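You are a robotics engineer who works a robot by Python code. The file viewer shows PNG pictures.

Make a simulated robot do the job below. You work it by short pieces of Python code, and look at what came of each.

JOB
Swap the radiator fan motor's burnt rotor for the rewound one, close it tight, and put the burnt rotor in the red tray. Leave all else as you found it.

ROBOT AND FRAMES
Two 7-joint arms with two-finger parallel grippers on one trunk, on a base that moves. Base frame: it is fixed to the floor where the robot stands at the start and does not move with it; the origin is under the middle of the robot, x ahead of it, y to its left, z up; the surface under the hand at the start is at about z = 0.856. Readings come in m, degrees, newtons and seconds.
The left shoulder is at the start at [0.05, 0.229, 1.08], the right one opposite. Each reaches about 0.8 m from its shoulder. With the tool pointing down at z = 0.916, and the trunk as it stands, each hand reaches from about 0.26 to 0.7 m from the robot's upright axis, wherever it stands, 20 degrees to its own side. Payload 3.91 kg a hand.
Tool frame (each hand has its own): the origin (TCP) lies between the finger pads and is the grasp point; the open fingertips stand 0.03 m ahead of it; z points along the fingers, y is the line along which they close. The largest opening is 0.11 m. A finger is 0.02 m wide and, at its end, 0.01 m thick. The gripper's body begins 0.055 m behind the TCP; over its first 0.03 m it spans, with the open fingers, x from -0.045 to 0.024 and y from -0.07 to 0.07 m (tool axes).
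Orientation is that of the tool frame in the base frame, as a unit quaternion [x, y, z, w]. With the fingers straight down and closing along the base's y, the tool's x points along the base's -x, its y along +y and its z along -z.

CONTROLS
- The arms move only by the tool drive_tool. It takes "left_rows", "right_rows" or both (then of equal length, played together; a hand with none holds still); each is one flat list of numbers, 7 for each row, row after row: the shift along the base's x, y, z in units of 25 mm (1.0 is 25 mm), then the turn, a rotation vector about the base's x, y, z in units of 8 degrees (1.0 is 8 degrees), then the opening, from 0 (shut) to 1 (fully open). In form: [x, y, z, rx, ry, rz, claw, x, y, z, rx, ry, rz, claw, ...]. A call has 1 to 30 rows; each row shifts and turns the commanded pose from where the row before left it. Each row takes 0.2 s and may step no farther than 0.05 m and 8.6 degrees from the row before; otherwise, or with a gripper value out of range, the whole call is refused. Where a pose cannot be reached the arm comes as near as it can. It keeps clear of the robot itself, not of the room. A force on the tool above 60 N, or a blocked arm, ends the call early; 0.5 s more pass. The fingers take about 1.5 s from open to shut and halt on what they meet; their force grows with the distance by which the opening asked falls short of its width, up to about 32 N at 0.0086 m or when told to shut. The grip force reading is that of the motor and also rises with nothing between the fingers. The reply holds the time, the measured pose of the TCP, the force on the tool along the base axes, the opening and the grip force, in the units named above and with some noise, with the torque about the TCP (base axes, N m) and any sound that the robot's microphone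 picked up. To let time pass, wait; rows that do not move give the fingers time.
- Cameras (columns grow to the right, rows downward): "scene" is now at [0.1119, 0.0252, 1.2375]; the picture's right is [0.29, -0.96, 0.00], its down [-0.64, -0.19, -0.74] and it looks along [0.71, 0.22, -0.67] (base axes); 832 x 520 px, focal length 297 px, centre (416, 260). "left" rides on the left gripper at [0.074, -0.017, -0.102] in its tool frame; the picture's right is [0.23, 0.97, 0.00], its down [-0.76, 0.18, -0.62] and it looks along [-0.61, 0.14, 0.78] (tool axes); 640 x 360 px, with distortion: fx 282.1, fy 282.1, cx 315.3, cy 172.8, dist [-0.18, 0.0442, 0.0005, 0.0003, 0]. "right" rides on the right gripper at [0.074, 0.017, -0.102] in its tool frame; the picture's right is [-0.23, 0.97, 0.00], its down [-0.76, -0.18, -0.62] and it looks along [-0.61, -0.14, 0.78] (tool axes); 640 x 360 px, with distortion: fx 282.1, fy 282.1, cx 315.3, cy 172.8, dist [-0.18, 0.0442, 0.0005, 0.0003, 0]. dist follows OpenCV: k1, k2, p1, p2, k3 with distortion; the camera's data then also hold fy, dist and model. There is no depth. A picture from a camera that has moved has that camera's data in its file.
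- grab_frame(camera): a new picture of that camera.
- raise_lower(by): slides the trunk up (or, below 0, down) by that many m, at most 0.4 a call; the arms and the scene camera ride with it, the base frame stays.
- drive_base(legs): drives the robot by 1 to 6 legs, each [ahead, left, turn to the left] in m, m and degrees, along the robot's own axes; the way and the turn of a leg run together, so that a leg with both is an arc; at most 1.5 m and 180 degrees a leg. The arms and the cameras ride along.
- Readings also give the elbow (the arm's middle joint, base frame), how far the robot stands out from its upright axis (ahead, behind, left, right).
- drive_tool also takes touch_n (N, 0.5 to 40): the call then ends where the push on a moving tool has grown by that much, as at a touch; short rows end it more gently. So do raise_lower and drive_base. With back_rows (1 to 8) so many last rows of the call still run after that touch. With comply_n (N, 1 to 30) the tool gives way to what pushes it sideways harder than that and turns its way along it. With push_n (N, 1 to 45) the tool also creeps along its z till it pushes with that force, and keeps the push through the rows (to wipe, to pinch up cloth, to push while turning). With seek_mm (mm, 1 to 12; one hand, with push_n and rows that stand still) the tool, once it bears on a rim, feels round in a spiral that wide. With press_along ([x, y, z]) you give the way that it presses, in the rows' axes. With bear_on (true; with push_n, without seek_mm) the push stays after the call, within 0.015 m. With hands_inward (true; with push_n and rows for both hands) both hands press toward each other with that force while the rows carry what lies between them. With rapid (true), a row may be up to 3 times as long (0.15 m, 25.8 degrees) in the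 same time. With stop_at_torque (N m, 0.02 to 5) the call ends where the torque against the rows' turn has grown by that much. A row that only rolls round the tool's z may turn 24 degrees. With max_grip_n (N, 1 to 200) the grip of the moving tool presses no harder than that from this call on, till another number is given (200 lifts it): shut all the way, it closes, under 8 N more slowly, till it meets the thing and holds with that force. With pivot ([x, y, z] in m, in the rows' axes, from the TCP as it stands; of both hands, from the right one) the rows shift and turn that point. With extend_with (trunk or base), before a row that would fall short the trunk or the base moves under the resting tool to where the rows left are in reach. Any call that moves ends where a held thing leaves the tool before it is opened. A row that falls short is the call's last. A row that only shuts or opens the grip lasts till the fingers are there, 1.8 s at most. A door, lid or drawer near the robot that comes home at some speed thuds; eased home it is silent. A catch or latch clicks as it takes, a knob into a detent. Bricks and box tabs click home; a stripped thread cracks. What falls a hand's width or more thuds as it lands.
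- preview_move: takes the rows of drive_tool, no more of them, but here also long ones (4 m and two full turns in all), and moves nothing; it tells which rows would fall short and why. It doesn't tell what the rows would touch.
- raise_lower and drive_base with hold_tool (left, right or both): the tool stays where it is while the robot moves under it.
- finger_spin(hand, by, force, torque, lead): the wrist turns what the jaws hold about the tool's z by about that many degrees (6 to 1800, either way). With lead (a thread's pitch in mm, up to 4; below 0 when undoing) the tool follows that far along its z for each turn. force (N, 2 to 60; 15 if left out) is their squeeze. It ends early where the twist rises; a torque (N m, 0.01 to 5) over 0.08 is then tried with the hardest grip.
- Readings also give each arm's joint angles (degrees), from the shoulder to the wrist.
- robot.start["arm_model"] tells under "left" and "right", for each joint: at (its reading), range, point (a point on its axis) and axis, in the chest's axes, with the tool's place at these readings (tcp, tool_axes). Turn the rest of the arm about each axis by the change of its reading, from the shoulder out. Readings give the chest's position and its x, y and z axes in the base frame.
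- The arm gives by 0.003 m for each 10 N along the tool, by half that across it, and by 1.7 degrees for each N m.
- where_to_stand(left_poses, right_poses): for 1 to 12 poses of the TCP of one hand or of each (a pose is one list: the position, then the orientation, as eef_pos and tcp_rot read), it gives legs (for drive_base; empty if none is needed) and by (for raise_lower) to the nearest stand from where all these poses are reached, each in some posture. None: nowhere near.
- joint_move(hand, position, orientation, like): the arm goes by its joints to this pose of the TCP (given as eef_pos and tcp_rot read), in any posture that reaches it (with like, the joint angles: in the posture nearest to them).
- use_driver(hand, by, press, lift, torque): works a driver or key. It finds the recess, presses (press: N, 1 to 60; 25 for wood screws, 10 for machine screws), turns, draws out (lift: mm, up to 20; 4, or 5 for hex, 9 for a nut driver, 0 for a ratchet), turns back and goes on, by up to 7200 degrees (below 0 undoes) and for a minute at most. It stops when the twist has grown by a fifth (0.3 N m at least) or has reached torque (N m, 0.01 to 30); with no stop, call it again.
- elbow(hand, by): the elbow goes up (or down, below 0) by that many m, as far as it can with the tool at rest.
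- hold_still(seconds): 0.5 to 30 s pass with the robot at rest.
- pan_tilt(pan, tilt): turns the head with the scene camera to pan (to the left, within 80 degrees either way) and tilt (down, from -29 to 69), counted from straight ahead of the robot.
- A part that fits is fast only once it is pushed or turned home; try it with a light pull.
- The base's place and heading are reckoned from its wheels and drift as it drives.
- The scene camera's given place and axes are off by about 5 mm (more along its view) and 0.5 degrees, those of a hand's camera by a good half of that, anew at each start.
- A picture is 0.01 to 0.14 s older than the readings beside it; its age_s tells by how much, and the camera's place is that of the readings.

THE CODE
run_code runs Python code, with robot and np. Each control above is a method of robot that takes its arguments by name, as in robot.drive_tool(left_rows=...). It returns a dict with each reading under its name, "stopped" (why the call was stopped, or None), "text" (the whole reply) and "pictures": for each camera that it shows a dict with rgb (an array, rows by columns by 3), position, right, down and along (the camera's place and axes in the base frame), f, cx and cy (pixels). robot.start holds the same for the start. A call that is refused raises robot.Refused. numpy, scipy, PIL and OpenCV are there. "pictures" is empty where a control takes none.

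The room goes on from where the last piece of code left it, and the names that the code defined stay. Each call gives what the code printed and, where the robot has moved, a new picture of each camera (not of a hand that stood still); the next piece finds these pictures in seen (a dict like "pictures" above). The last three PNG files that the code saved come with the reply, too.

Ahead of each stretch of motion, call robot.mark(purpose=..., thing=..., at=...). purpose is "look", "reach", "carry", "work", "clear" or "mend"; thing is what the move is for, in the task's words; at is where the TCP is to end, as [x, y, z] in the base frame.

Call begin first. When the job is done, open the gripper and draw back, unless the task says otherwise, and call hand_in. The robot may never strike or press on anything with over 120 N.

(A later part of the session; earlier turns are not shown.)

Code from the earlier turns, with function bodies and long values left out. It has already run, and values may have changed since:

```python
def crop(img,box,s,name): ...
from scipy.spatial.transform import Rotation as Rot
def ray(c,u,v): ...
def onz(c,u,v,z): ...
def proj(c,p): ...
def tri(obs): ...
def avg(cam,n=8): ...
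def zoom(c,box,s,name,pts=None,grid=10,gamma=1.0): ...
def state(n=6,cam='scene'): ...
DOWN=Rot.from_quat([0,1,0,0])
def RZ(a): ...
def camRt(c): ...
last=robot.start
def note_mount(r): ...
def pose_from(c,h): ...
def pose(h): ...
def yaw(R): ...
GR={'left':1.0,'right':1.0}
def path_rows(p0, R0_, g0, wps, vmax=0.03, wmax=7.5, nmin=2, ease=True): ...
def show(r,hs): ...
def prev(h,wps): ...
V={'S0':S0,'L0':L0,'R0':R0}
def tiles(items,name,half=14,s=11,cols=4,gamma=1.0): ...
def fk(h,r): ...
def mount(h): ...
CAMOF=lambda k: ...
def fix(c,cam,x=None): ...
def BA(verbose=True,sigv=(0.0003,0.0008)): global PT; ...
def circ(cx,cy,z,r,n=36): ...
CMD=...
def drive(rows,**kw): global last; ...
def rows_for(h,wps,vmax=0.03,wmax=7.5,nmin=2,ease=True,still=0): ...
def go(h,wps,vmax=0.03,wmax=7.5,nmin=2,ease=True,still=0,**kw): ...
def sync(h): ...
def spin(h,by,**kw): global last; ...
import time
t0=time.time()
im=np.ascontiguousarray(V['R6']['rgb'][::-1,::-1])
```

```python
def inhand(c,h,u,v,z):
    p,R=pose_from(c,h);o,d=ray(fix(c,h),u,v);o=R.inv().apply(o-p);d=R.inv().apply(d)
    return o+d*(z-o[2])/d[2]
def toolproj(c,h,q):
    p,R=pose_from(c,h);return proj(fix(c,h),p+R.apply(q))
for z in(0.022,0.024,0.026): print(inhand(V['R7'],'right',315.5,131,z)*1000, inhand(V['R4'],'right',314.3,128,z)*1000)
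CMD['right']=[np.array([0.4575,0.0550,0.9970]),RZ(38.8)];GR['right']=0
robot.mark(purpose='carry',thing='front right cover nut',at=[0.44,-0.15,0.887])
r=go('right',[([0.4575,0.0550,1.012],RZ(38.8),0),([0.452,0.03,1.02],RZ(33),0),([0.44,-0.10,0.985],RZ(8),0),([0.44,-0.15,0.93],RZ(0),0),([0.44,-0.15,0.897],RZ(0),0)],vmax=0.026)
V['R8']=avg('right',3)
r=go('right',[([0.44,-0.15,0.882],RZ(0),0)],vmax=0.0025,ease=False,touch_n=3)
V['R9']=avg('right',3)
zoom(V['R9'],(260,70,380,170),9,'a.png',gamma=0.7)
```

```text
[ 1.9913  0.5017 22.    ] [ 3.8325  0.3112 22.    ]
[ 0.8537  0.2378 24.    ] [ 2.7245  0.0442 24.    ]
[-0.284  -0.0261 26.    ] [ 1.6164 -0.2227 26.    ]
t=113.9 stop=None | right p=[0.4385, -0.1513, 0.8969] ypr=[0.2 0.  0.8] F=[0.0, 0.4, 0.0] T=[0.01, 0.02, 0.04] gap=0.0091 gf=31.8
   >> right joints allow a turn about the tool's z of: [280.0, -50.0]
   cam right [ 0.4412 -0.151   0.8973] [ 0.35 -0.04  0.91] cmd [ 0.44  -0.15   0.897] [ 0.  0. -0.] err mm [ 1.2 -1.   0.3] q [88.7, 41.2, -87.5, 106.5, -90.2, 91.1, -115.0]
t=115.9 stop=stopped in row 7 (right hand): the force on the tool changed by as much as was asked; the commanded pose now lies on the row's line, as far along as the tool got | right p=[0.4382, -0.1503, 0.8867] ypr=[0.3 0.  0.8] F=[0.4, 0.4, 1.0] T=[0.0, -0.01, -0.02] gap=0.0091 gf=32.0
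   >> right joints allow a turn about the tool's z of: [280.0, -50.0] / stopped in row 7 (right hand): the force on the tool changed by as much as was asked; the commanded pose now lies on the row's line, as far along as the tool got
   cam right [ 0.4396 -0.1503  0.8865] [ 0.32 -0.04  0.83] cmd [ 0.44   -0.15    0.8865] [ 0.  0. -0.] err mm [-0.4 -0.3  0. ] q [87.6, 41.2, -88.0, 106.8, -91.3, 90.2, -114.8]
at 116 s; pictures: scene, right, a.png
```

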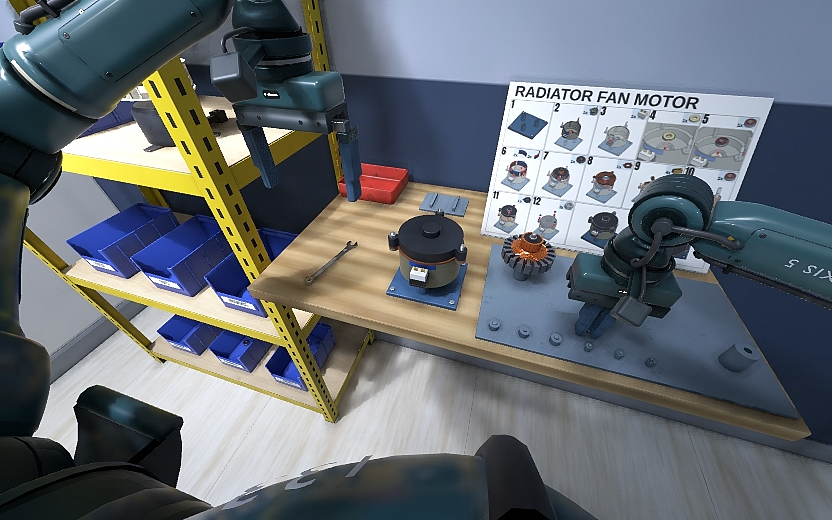

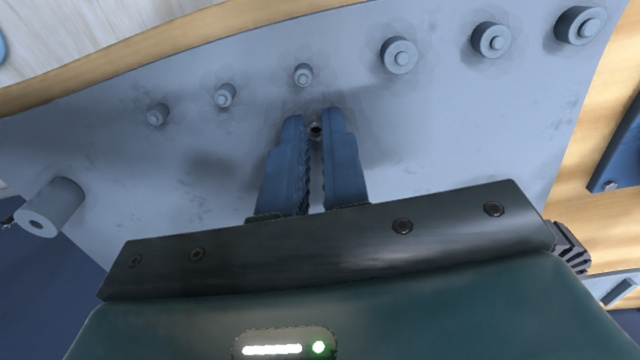

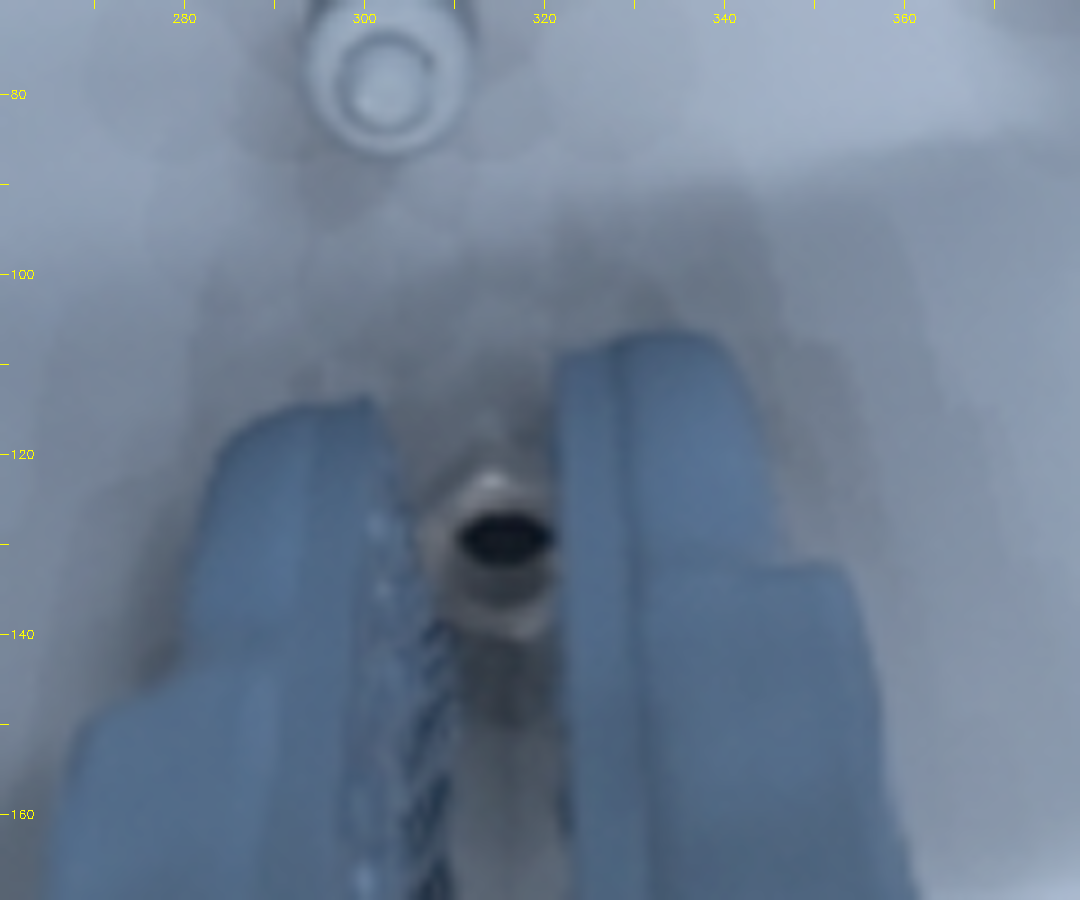

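```python
NUT={'R':dict(hand='right',p=pose('right')[0],yaw=0)}
robot.mark(purpose='clear',thing='front right cover nut',at=[0.44,-0.15,0.91])
r=drive({'right':[[0,0,0,0,0,0,0.2]]})
V['R10']=avg('right',3)
robot.mark(purpose='reach',thing='back cover nut',at=[0.5433,0.1104,0.989])
r=go('right',[([0.44,-0.15,0.93],RZ(0),0.2),([0.45,-0.12,0.995],RZ(0),0.2),([0.49,-0.01,1.03],RZ(0),0.2),([0.5433,0.1104,1.025],RZ(0),0.2),([0.5433,0.1104,1.002],RZ(0),0.2)],vmax=0.028)
V['R11']=avg('right',4);c=fix(V['R11'],'right')
zoom(c,(280,90,350,150),15,'a.png',pts=proj(c,[PT['sB']]),gamma=0.7)
zoom(V['R10'],(280,90,350,150),12,'b.png',gamma=0.7)
```

```text
t=116.5 stop=None | right p=[0.4386, -0.1509, 0.8867] ypr=[0.3 0.  0.8] F=[-0.3, -0.1, 1.1] T=[0.02, -0.01, 0.0] gap=0.0224 gf=0.1
   >> right joints allow a turn about the tool's z of: [280.0, -50.0]
   cam right [ 0.44   -0.1504  0.8862] [ 0.27 -0.13  0.77] cmd [ 0.44   -0.15    0.8865] [ 0.  0. -0.] err mm [ 0.  -0.4 -0.3] q [87.6, 41.1, -88.0, 106.8, -91.3, 90.2, -114.7]
t=120.1 stop=None | right p=[0.5412, 0.1104, 1.0017] ypr=[0.3 0.  0.8] F=[-0.6, -0.6, 1.4] T=[0.0, 0.0, -0.02] gap=0.0223 gf=0.0
   >> right joints allow a turn about the tool's z of: [300.0, -40.0]
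   cam right [0.5421 0.1104 1.0024] [ 0.49 -0.07  0.79] cmd [0.5433 0.1104 1.002 ] [-0.  0. -0.] err mm [-1.2  0.   0.4] q [102.6, -22.3, -90.2, 23.4, -80.1, 98.1, -134.0]
at 120 s; pictures: scene, right, a.png, b.png
```

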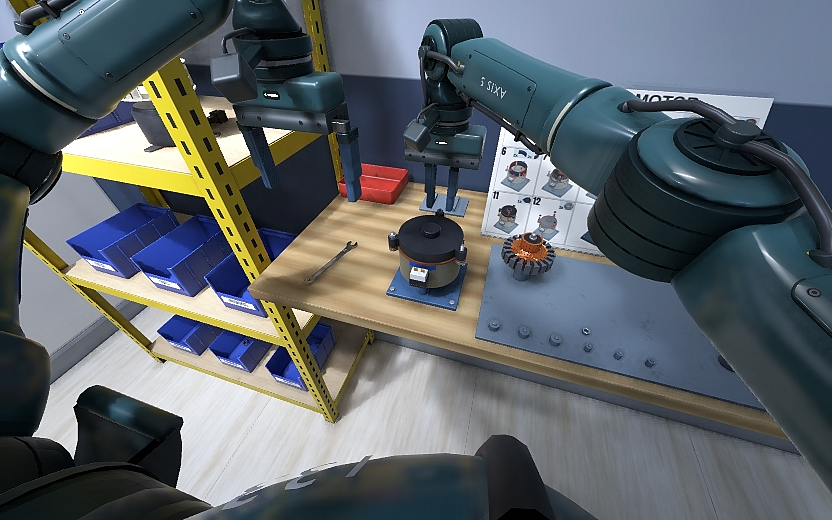

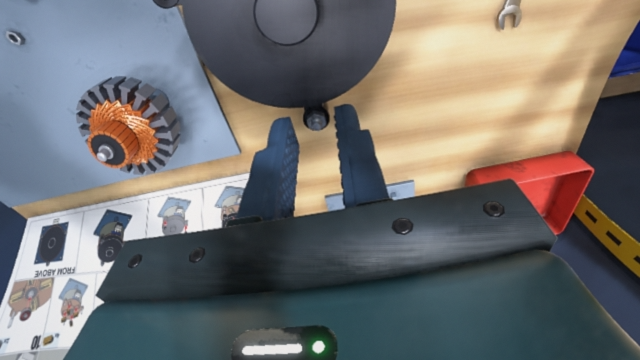

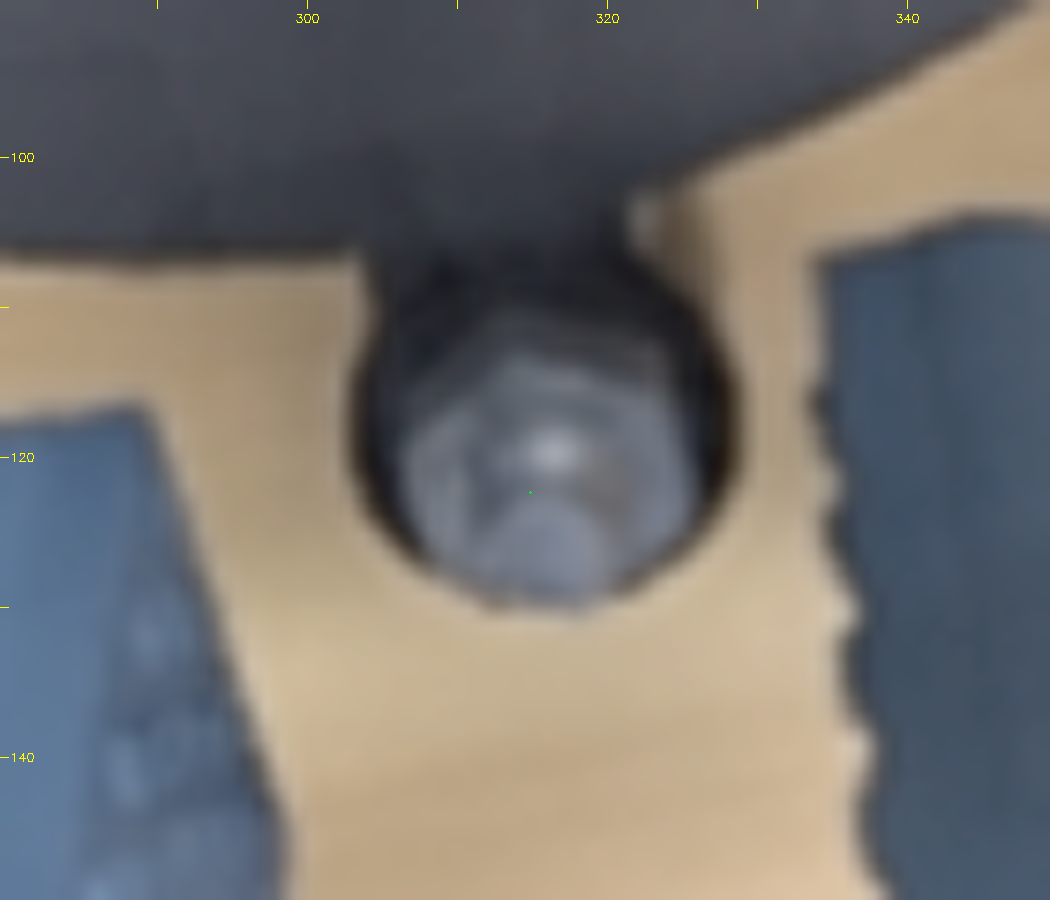

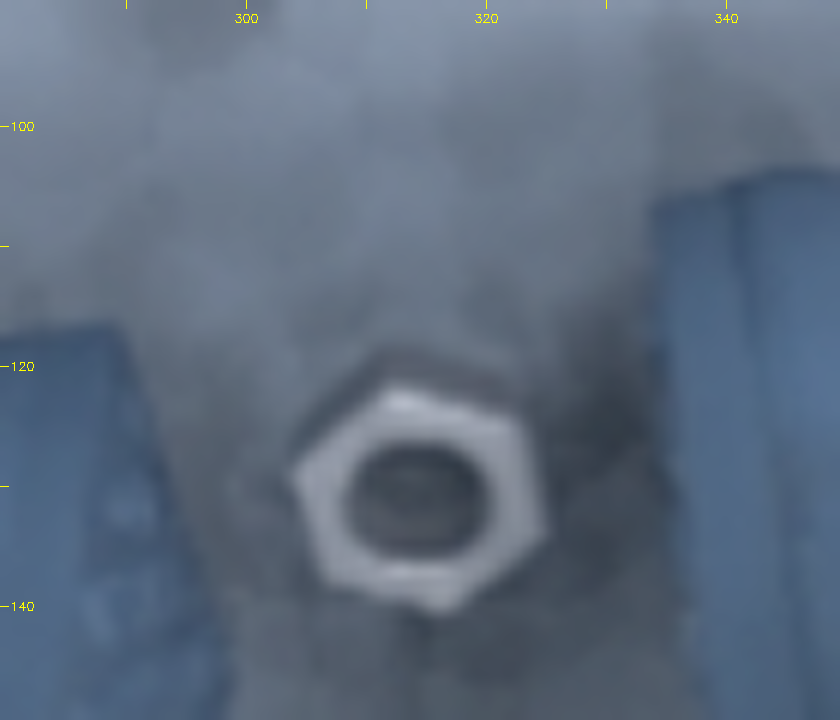

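```python
c3=fix(V['R3'],'right')
print('R3 lug',onz(c3,312,123.9,0.9584),[ (z,onz(c3,312.3,132.7,z)) for z in(0.965,0.966,0.967)],[(z,onz(c3,312.3,128.3,z)) for z in (0.962,0.963)])
c=fix(V['R11'],'right')
print('R11 lug',onz(c,315.9,117.5,0.9584),[ (z,onz(c,315.8,126,z)) for z in(0.965,0.966,0.967)],onz(c,316,121.8,0.963))
def hexang(c,pts,z,ctr=None):
    H=np.array([onz(c,u,v,z) for u,v in pts]);d=np.diff(H,axis=0)
    a=np.degrees(np.arctan2(d[:,1],d[:,0]));return (a+30)%60-30,np.linalg.norm(d,axis=1)
print(hexang(c,[(306.3,119.7),(314,113.3),(323.6,116.5),(326,124.3)],0.963))
c10=fix(V['R10'],'right');print('nut on board',onz(c10,314.4,131.1,0.8615),hexang(c10,[(303.8,128.7),(312.3,121.5),(322.9,124.3),(325,134),(316.7,140.7),(306.5,138)],0.8615))
print('knob',onz(c,286,12,0.9687))
zoom(c,(170,0,420,140),5,'a.png',pts=proj(c,np.vstack([circ(0.4825,0.1108,0.9687,0.0135),circ(0.4825,0.1108,0.9584,0.051,72)])),gamma=0.7)
```

```text
R3 lug [0.4568 0.0569 0.9584] [(0.965, array([0.4583, 0.0566, 0.965 ])), (0.966, array([0.4578, 0.0568, 0.966 ])), (0.967, array([0.4572, 0.057 , 0.967 ]))] [(0.962, array([0.4575, 0.0569, 0.962 ])), (0.963, array([0.4569, 0.057 , 0.963 ]))]
R11 lug [0.5439 0.111  0.9584] [(0.965, array([0.5458, 0.1104, 0.965 ])), (0.966, array([0.5452, 0.1105, 0.966 ])), (0.967, array([0.5447, 0.1106, 0.967 ]))] [0.5442 0.1109 0.963 ]
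(array([-0.3305, -3.3942,  3.5443]), array([0.0059, 0.0057, 0.0052]))
nut on board [ 0.4395 -0.1505  0.8615] (array([ 0.35  ,  0.0101, -1.3067,  0.5013, -0.7829]), array([0.0061, 0.0057, 0.0059, 0.006 , 0.0057]))
knob [0.4835 0.1107 0.9687]
at 120 s; pictures: a.png
```

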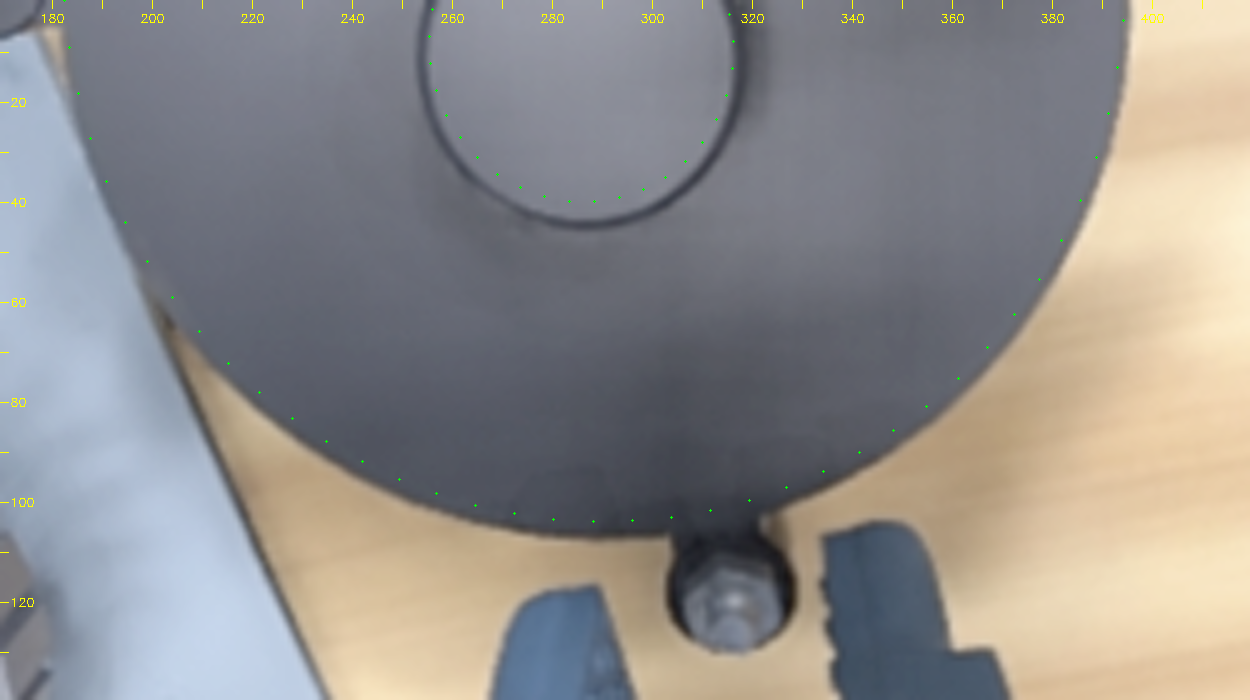

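```python
CMD['right'][1]=Rot.from_euler('zyx',[0.35,-0.06,0.8],degrees=True)*DOWN
r=go('right',[([0.5445,0.1108,0.997],RZ(0),0.2),([0.5445,0.1108,0.9893],RZ(0),0.18)],vmax=0.004,touch_n=4)
V['R12']=avg('right',3);c=fix(V['R12'],'right')
zoom(c,(280,90,350,150),15,'a.png',pts=[toolproj(V['R12'],'right',[0,0,z]) for z in (0.031,0.026,0.022)],gamma=0.7)
```

```text
t=121.4 stop=None | right p=[0.5446, 0.1091, 0.9897] ypr=[-0.1  0.3  0.2] F=[0.5, -0.6, 0.3] T=[-0.01, -0.03, 0.0] gap=0.0206 gf=0.0
   >> right joints allow a turn about the tool's z of: [300.0, -30.0]
   cam right [0.545  0.1097 0.9892] [0.02 0.28 0.1 ] cmd [0.5445 0.1108 0.9893] [ 0.  0. -0.] err mm [ 0.5 -1.1 -0.1] q [101.3, -23.4, -91.0, 21.3, -80.8, 97.8, -134.7]
at 121 s; pictures: scene, right, a.png
```

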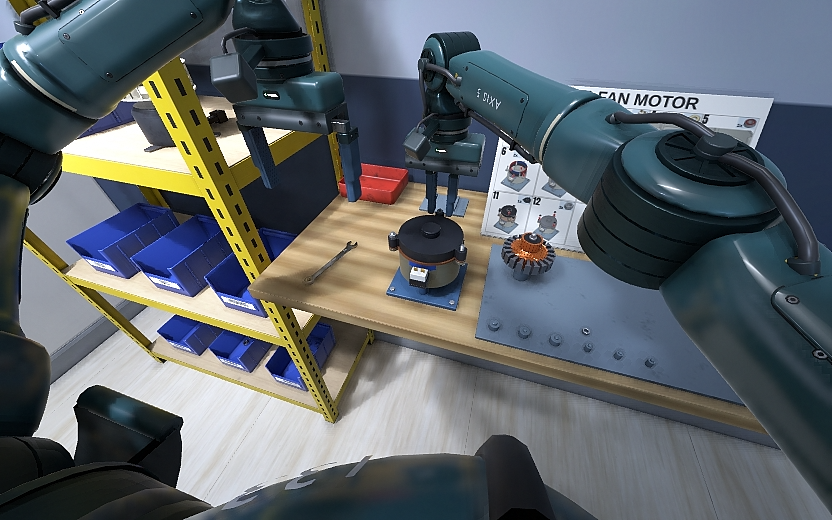

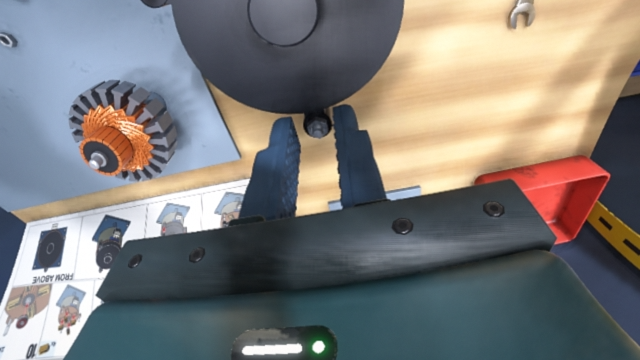

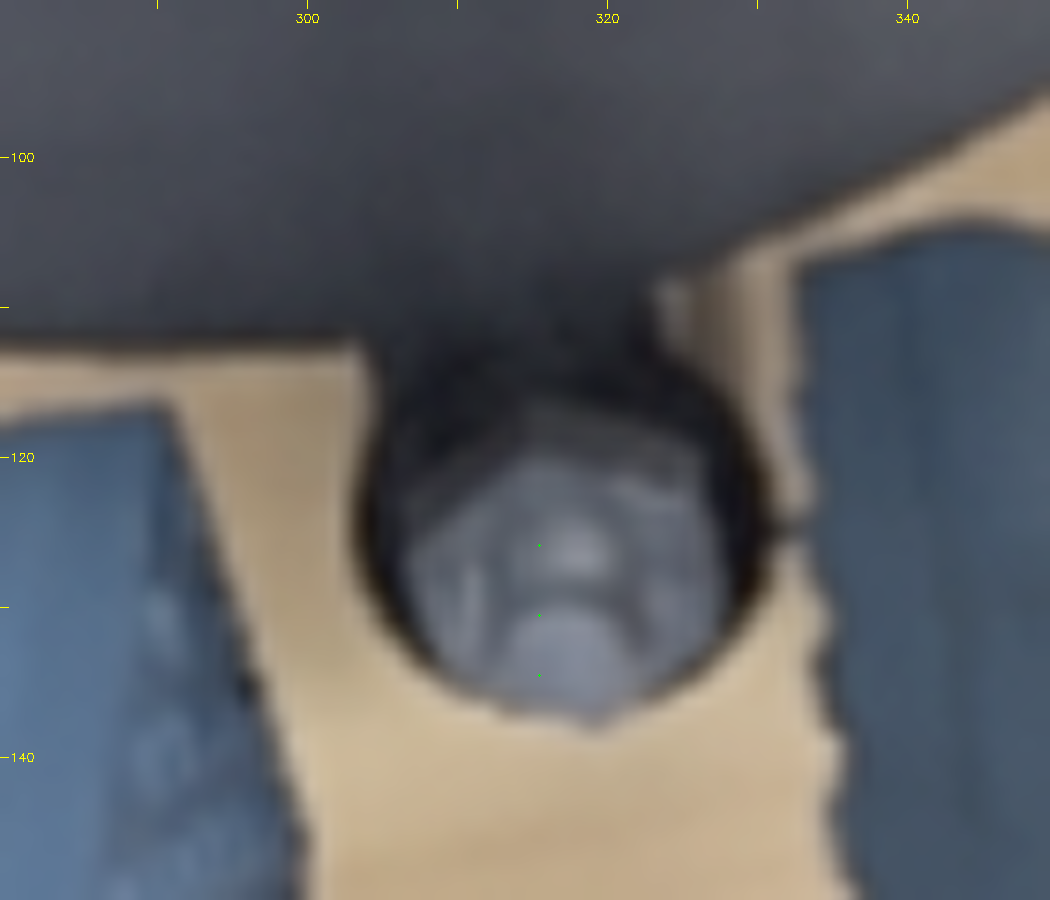

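```python
robot.mark(purpose='work',thing='back cover nut',at=[0.5445,0.1108,0.997])
r=spin('right',-1800,force=25,lead=-1.0,torque=0.4)
V['R13']=avg('right',3)
zoom(V['R13'],(280,90,350,150),15,'a.png',pts=[toolproj(V['R13'],'right',[0,0,z]) for z in (0.031,0.026,0.022)],gamma=0.7)
```

```text
t=186.4 stop=None | right p=[0.5435, 0.1105, 0.9904] ypr=[38.5 -0.4  0.5] F=[-0.5, 0.4, -0.2] T=[-0.01, 0.0, -0.01] gap=0.0162 gf=0.1
   >> fingers rolled: -730.0 / strokes: 6
   cam [0.5448 0.1115 0.9911] [38.6  -0.56  0.56] [100.8, -22.2, -88.2, 24.0, -83.8, 97.6, -171.8]
at 186 s; pictures: scene, right, a.png
```

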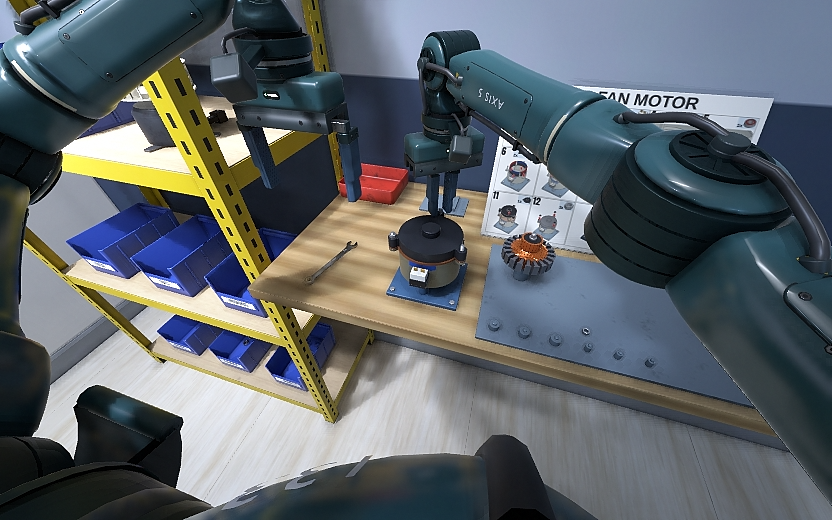

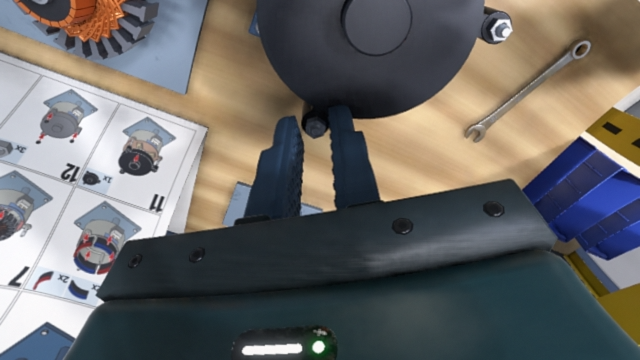

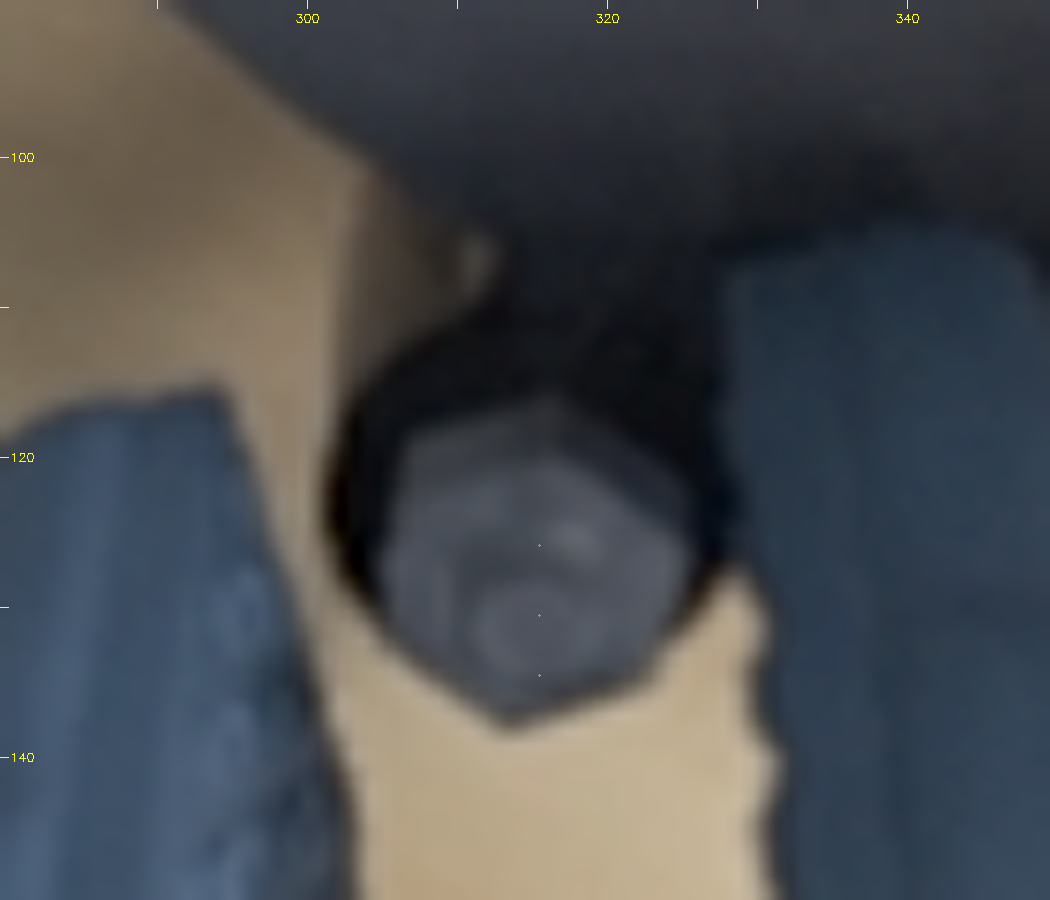

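```python
r=spin('right',-1800,force=15,lead=-1.0)
V['R14']=avg('right',3)
zoom(V['R14'],(280,90,350,150),15,'a.png',pts=[toolproj(V['R14'],'right',[0,0,z]) for z in (0.031,0.026,0.022)],gamma=0.7)
```

```text
t=236.5 stop=it has come off its thread and is still held | right p=[0.543, 0.1106, 0.997] ypr=[18.8 -0.7  0.6] F=[0.3, -0.1, 0.1] T=[0.0, 0.01, 0.0] gap=0.0096 gf=15.5
   >> fingers rolled: -700.0 / strokes: 5 / stopped: it has come off its thread and is still held
   cam [0.5439 0.1104 0.9974] [18.82 -0.66  0.65] [101.4, -21.8, -87.6, 24.6, -83.9, 98.0, -151.8]
at 236 s; pictures: scene, right, a.png
```

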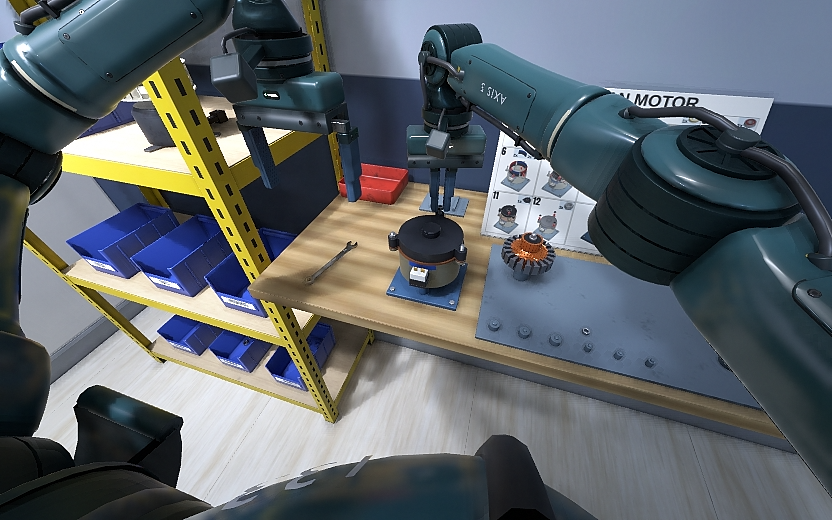

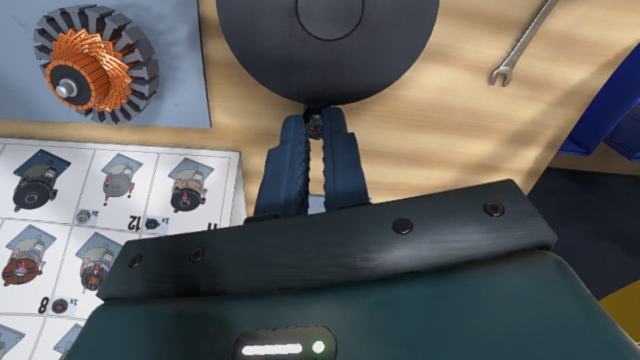

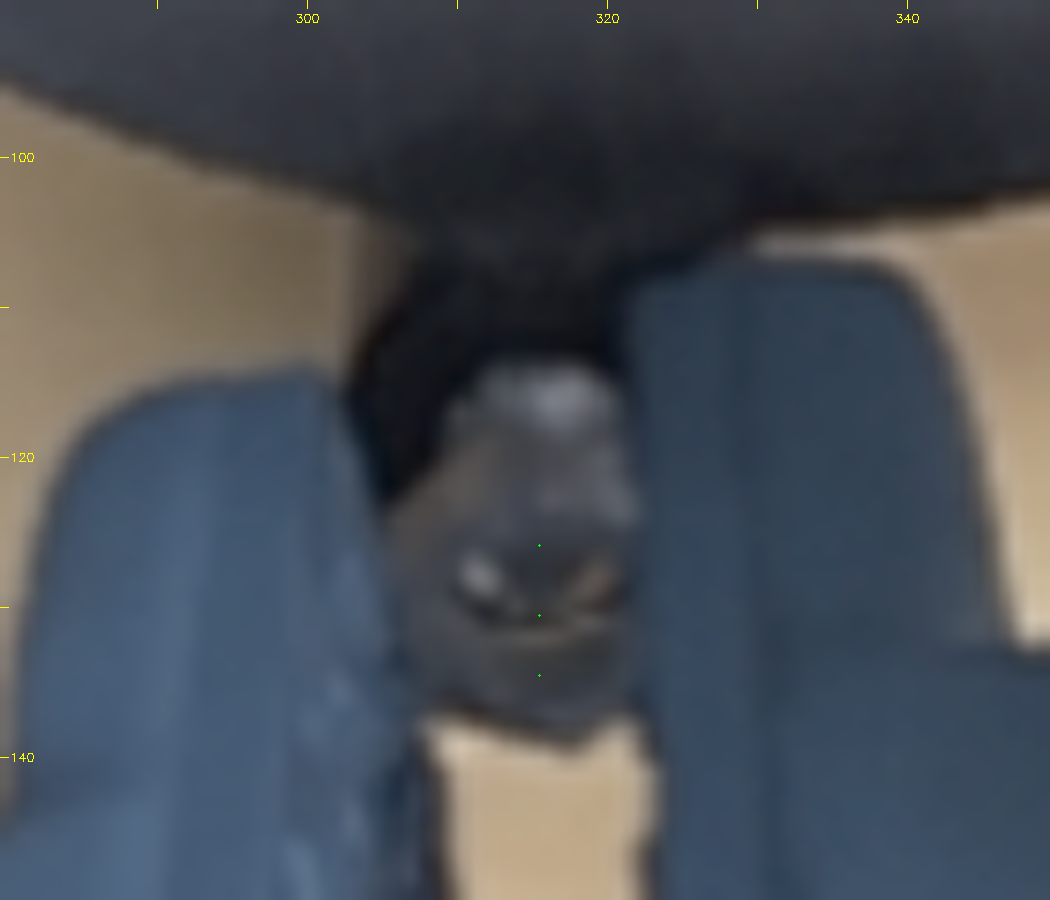

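```python
def resync(h,w=0.5,r=None):
    r=r or last
    p,R=pose(h);CMD[h]=[p*w+(1-w)*(np.array(r[h+'_eef_pos'])+OFF[h]),R]
OFF={'right':np.array([0.0008,0.0002,0.0003]),'left':np.array([0,0,0.0])}
resync('right');GR['right']=0
robot.mark(purpose='carry',thing='back cover nut',at=[0.44,-0.19,0.887])
rr=rows_for('right',[([0.544,0.1105,1.012],RZ(18.8),0),([0.53,0.08,1.025],RZ(16),0),([0.46,-0.09,1.01],RZ(5),0),([0.44,-0.185,0.94],RZ(0),0),([0.44,-0.19,0.893],RZ(0),0)],vmax=0.028)
rl=rows_for('left',[([0.4575,0.1667,1.03],RZ(0),0.25),([0.4575,0.1667,1.005],RZ(0),0.2)],vmax=0.02)
rl=[[0]*6+[1.0]]*(len(rr)-len(rl))+rl
r=drive({'right':rr,'left':rl})
r=go('right',[([0.44,-0.19,0.882],RZ(0),0)],vmax=0.0025,ease=False,touch_n=3)
V['R15']=avg('right',3);V['L2']=avg('left',4)
zoom(V['R15'],(280,90,350,150),10,'a.png',gamma=0.7)
c=fix(V['L2'],'left')
zoom(c,(280,90,350,150),15,'b.png',pts=proj(c,[[0.4575,0.1667,z] for z in(0.9584,0.9632,0.9675)]),gamma=0.7)
```

```text
t=240.3 stop=None | right p=[0.4391, -0.191, 0.8918] ypr=[ 0.  -0.1  0.2] F=[0.0, 0.5, -0.8] T=[-0.03, 0.0, 0.0] gap=0.0091 gf=32.8 | left p=[0.4581, 0.1664, 1.0013] ypr=[ 0.   0.2 -0.1] F=[0.0, 0.3, -0.2] T=[0.0, 0.02, -0.01] gap=0.0223 gf=0.1
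   >> left joints allow a turn about the tool's z of: [230.0, -110.0] / right joints allow a turn about the tool's z of: [290.0, -50.0]
   cam right [ 0.441  -0.1907  0.8936] [-0.03 -0.14  0.14] cmd [ 0.44  -0.19   0.893] [-0.  0. -0.] err mm [ 1.  -0.7  0.6] q [93.0, 47.2, -94.2, 108.0, -88.7, 87.3, -119.2]
   cam left [0.4593 0.1647 1.0027] [ 0.01  0.12 -0.13] cmd [0.4575 0.1667 1.005 ] [-0.  0.  0.] err mm [ 1.8 -2.  -2.3] q [103.7, 40.0, -88.8, 98.9, 102.3, -98.3, 59.9]
t=241.8 stop=stopped in row 5 (right hand): the force on the tool changed by as much as was asked; the commanded pose now lies on the row's line, as far along as the tool got | right p=[0.4388, -0.1909, 0.886] ypr=[ 0.  -0.1  0.2] F=[0.7, -0.4, 1.1] T=[0.0, -0.01, -0.05] gap=0.0091 gf=31.9
   >> right joints allow a turn about the tool's z of: [290.0, -50.0] / stopped in row 5 (right hand): the force on the tool changed by as much as was asked; the commanded pose now lies on the row's line, as far along as the tool got
   cam right [ 0.4398 -0.1918  0.8864] [-0.03 -0.05  0.12] cmd [ 0.44   -0.19    0.8864] [-0.  0. -0.] err mm [-0.2 -1.8  0. ] q [92.3, 47.2, -94.4, 108.0, -89.4, 86.7, -119.2]
at 242 s; pictures: scene, right, left, a.png, b.png
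```

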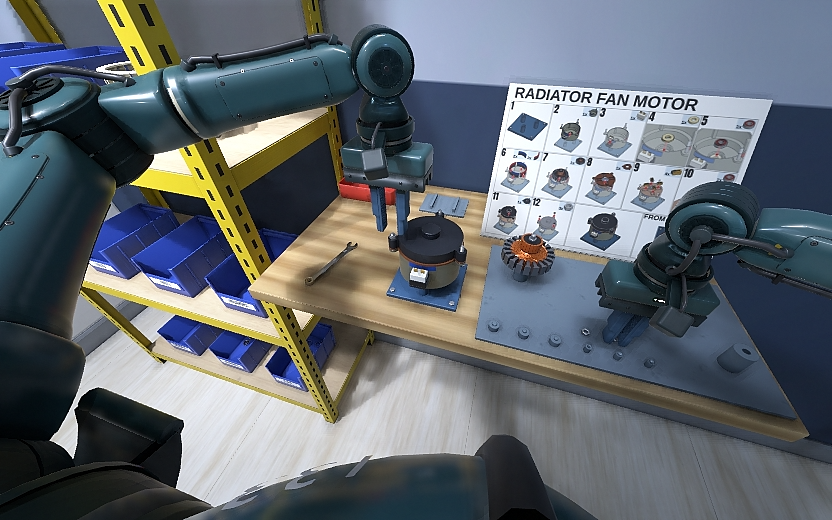

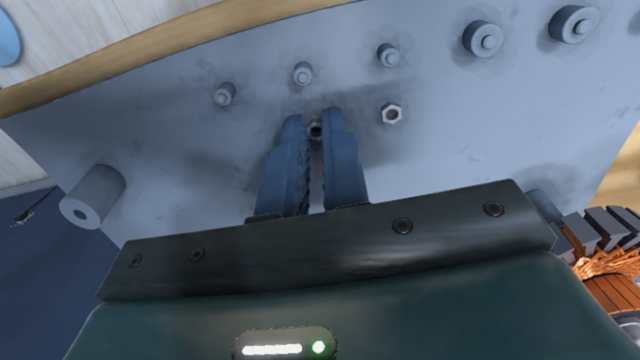

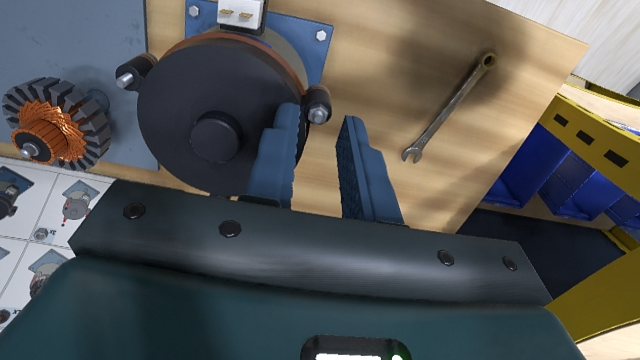

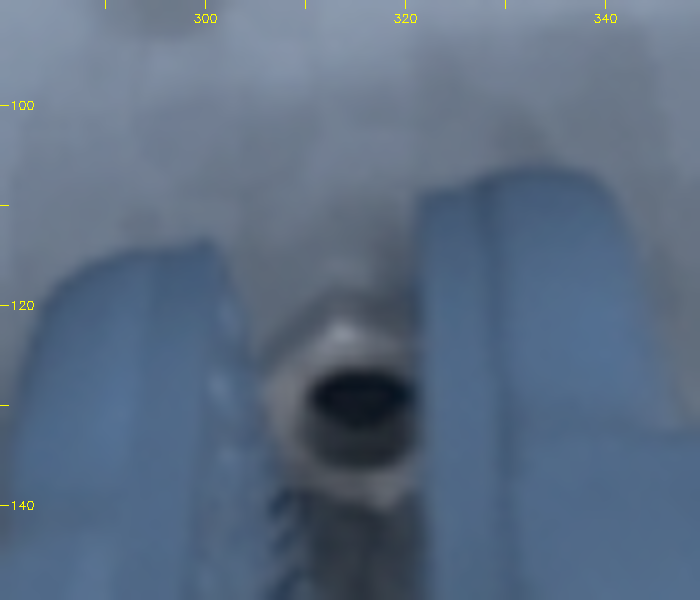

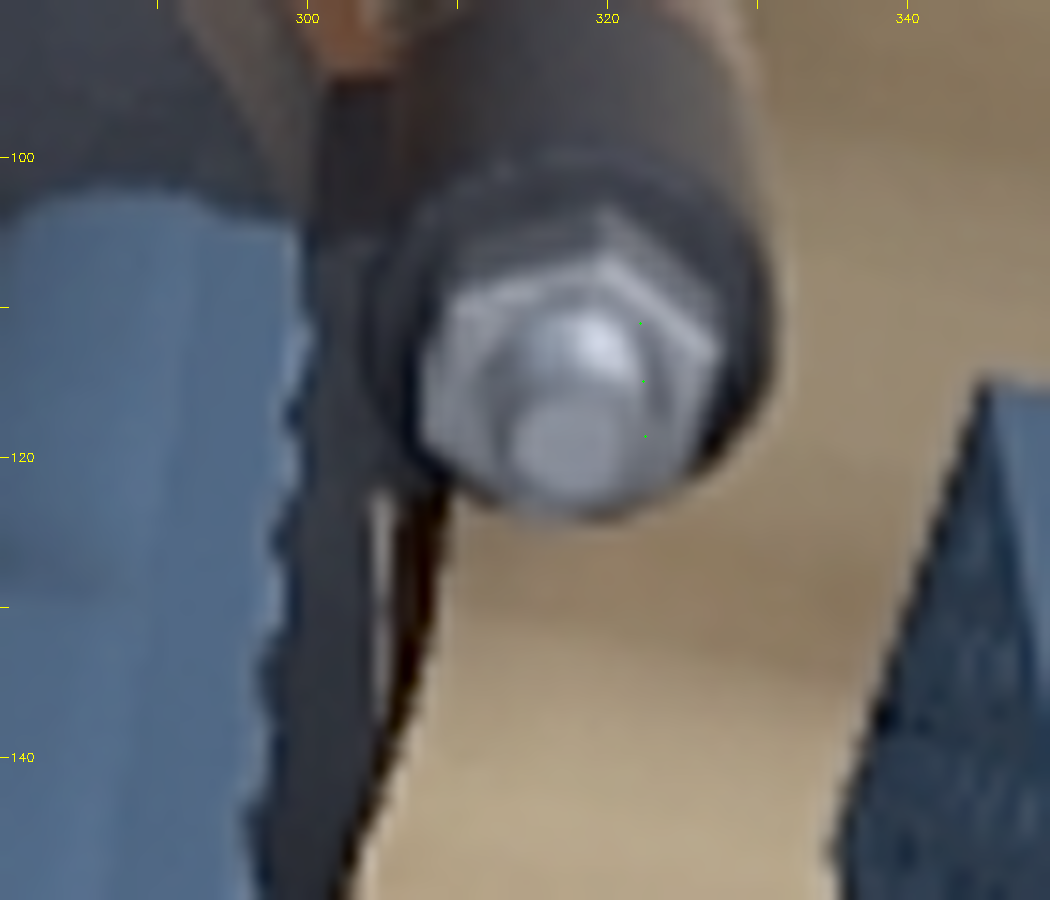

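```python
NB={'left':4,'right':6}
CMD['left'][0]=CMD['left'][0]+np.array([0.0007,-0.0005,-0.0024])
OFF={'right':np.zeros(3),'left':np.zeros(3)}
_drive0=drive
def drive(rows,free=True,**kw):
    r=_drive0(rows,**kw)
    for h in rows:
        F=np.linalg.norm(r[h+'_ft_force'])
        if r['stopped']: NB[h]=min(NB[h],4)
        if free and F<3.0:
            pm,Rm=pose(h);m=(pm+np.array(r[h+'_eef_pos']))/2
            NB[h]=min(NB[h]+2,12);CMD[h][0]=CMD[h][0]+(m-CMD[h][0])*2/NB[h]
    return r
def resync(h,r=None):
    r=r or last
    p,R=pose(h);CMD[h]=[(p+np.array(r[h+'_eef_pos']))/2,R];NB[h]=2
def view(h,name=None,n=4,usecmd=True):
    c=avg(h,n);p,R=pose_from(c,h);m=(p+np.array(last[h+'_eef_pos']))/2
    if usecmd and np.linalg.norm(m-CMD[h][0])<0.003: m=0.5*m+0.5*CMD[h][0]
    c['position']=c['position']+(m-p)
    if name: V[name]=c
    return fix(c,h)
c=view('left','L2')
print(pose_from(V['L2'],'left')[0],CMD['left'][0])
a=onz(c,317.3,119.1,0.9675);b=onz(c,317.5,115,0.9632);print(a,b,onz(c,317.6,111.6,0.9584))
print(hexang(c,[(307.5,118.5),(309.5,109.3),(320,106.3),(327.7,113),(325.5,121)],0.9632))
tg=(a+b)/2+(CMD['left'][0]-pose_from(V['L2'],'left')[0]);print(tg)
robot.mark(purpose='clear',thing='back cover nut',at=[0.44,-0.19,0.93])
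r=drive({'right':[[0,0,0,0,0,0,0.2]]})
c=view('right','R16');NUT['B']=dict(hand='right',p=CMD['right'][0].copy(),yaw=0)
zoom(c,(280,90,420,150),8,'a.png',gamma=0.7)
robot.mark(purpose='reach',thing='left cover nut',at=[tg[0],tg[1],0.989])
r=drive({'right':rows_for('right',[([0.44,-0.19,0.94],RZ(0),0.2)],vmax=0.02),'left':rows_for('left',[([tg[0],tg[1],0.994],RZ(0),0.2)],vmax=0.004)})
r=go('left',[([tg[0],tg[1],0.9885],RZ(0),0.18)],vmax=0.002,touch_n=3)
c=view('left','L3')
zoom(c,(280,90,350,150),15,'b.png',pts=[toolproj(V['L3'],'left',[0,0,z]) for z in (0.030,0.025,0.021)],gamma=0.7)
```

```text
[0.4584 0.1659 1.0024] [0.4582 0.1662 1.0026]
[0.4574 0.1651 0.9675] [0.4571 0.1652 0.9632] [0.4574 0.1653 0.9584]
(array([ 1.3502,  0.492 , -0.161 ,  0.565 ]), array([0.0057, 0.0059, 0.0058, 0.005 ]))
[0.457  0.1654 0.9656]
t=242.4 stop=None | right p=[0.4388, -0.1909, 0.8861] ypr=[ 0.  -0.1  0.2] F=[-0.6, 0.3, 0.0] T=[0.01, -0.03, -0.02] gap=0.0221 gf=0.0
   >> right joints allow a turn about the tool's z of: [290.0, -50.0]
   cam right [ 0.4398 -0.1918  0.8865] [-0.04 -0.04  0.12] cmd [ 0.44   -0.19    0.8864] [-0.  0. -0.] err mm [-0.2 -1.8  0.1] q [92.3, 47.2, -94.4, 108.0, -89.3, 86.8, -119.2]
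t=243.6 stop=None | right p=[0.4395, -0.1893, 0.9408] ypr=[ 0.  -0.1  0.2] F=[1.3, 0.5, -1.2] T=[0.01, 0.04, -0.04] gap=0.0221 gf=0.1 | left p=[0.4569, 0.1656, 0.9941] ypr=[ 0.1  0.2 -0. ] F=[-0.8, 0.9, 0.0] T=[0.02, -0.02, -0.01] gap=0.0223 gf=0.0
   >> left joints allow a turn about the tool's z of: [230.0, -110.0] / right joints allow a turn about the tool's z of: [290.0, -50.0]
   cam right [ 0.4384 -0.1884  0.9412] [-0.01 -0.13  0.16] cmd [ 0.44 -0.19  0.94] [ 0.  0. -0.] err mm [-1.6  1.6  1.2] q [97.3, 46.9, -90.5, 107.6, -83.8, 92.9, -119.2]
   cam left [0.4572 0.1641 0.9953] [ 0.12  0.15 -0.08] cmd [0.457  0.1654 0.994 ] [ 0.  0. -0.] err mm [ 0.2 -1.3  1.3] q [102.9, 40.2, -89.1, 99.7, 101.6, -97.6, 60.3]
t=244.8 stop=None | left p=[0.4574, 0.1663, 0.9898] ypr=[ 0.   0.1 -0. ] F=[-0.4, -0.3, 2.5] T=[-0.02, -0.01, 0.0] gap=0.0206 gf=0.1
   >> left joints allow a turn about the tool's z of: [230.0, -110.0]
   cam left [0.457  0.1649 0.9896] [ 0.04  0.1  -0.17] cmd [0.457  0.1654 0.9885] [ 0.  0. -0.] err mm [ 0.  -0.5  1.1] q [102.4, 40.4, -89.2, 100.0, 101.0, -97.0, 60.4]
at 245 s; pictures: scene, right, left, a.png, b.png
```

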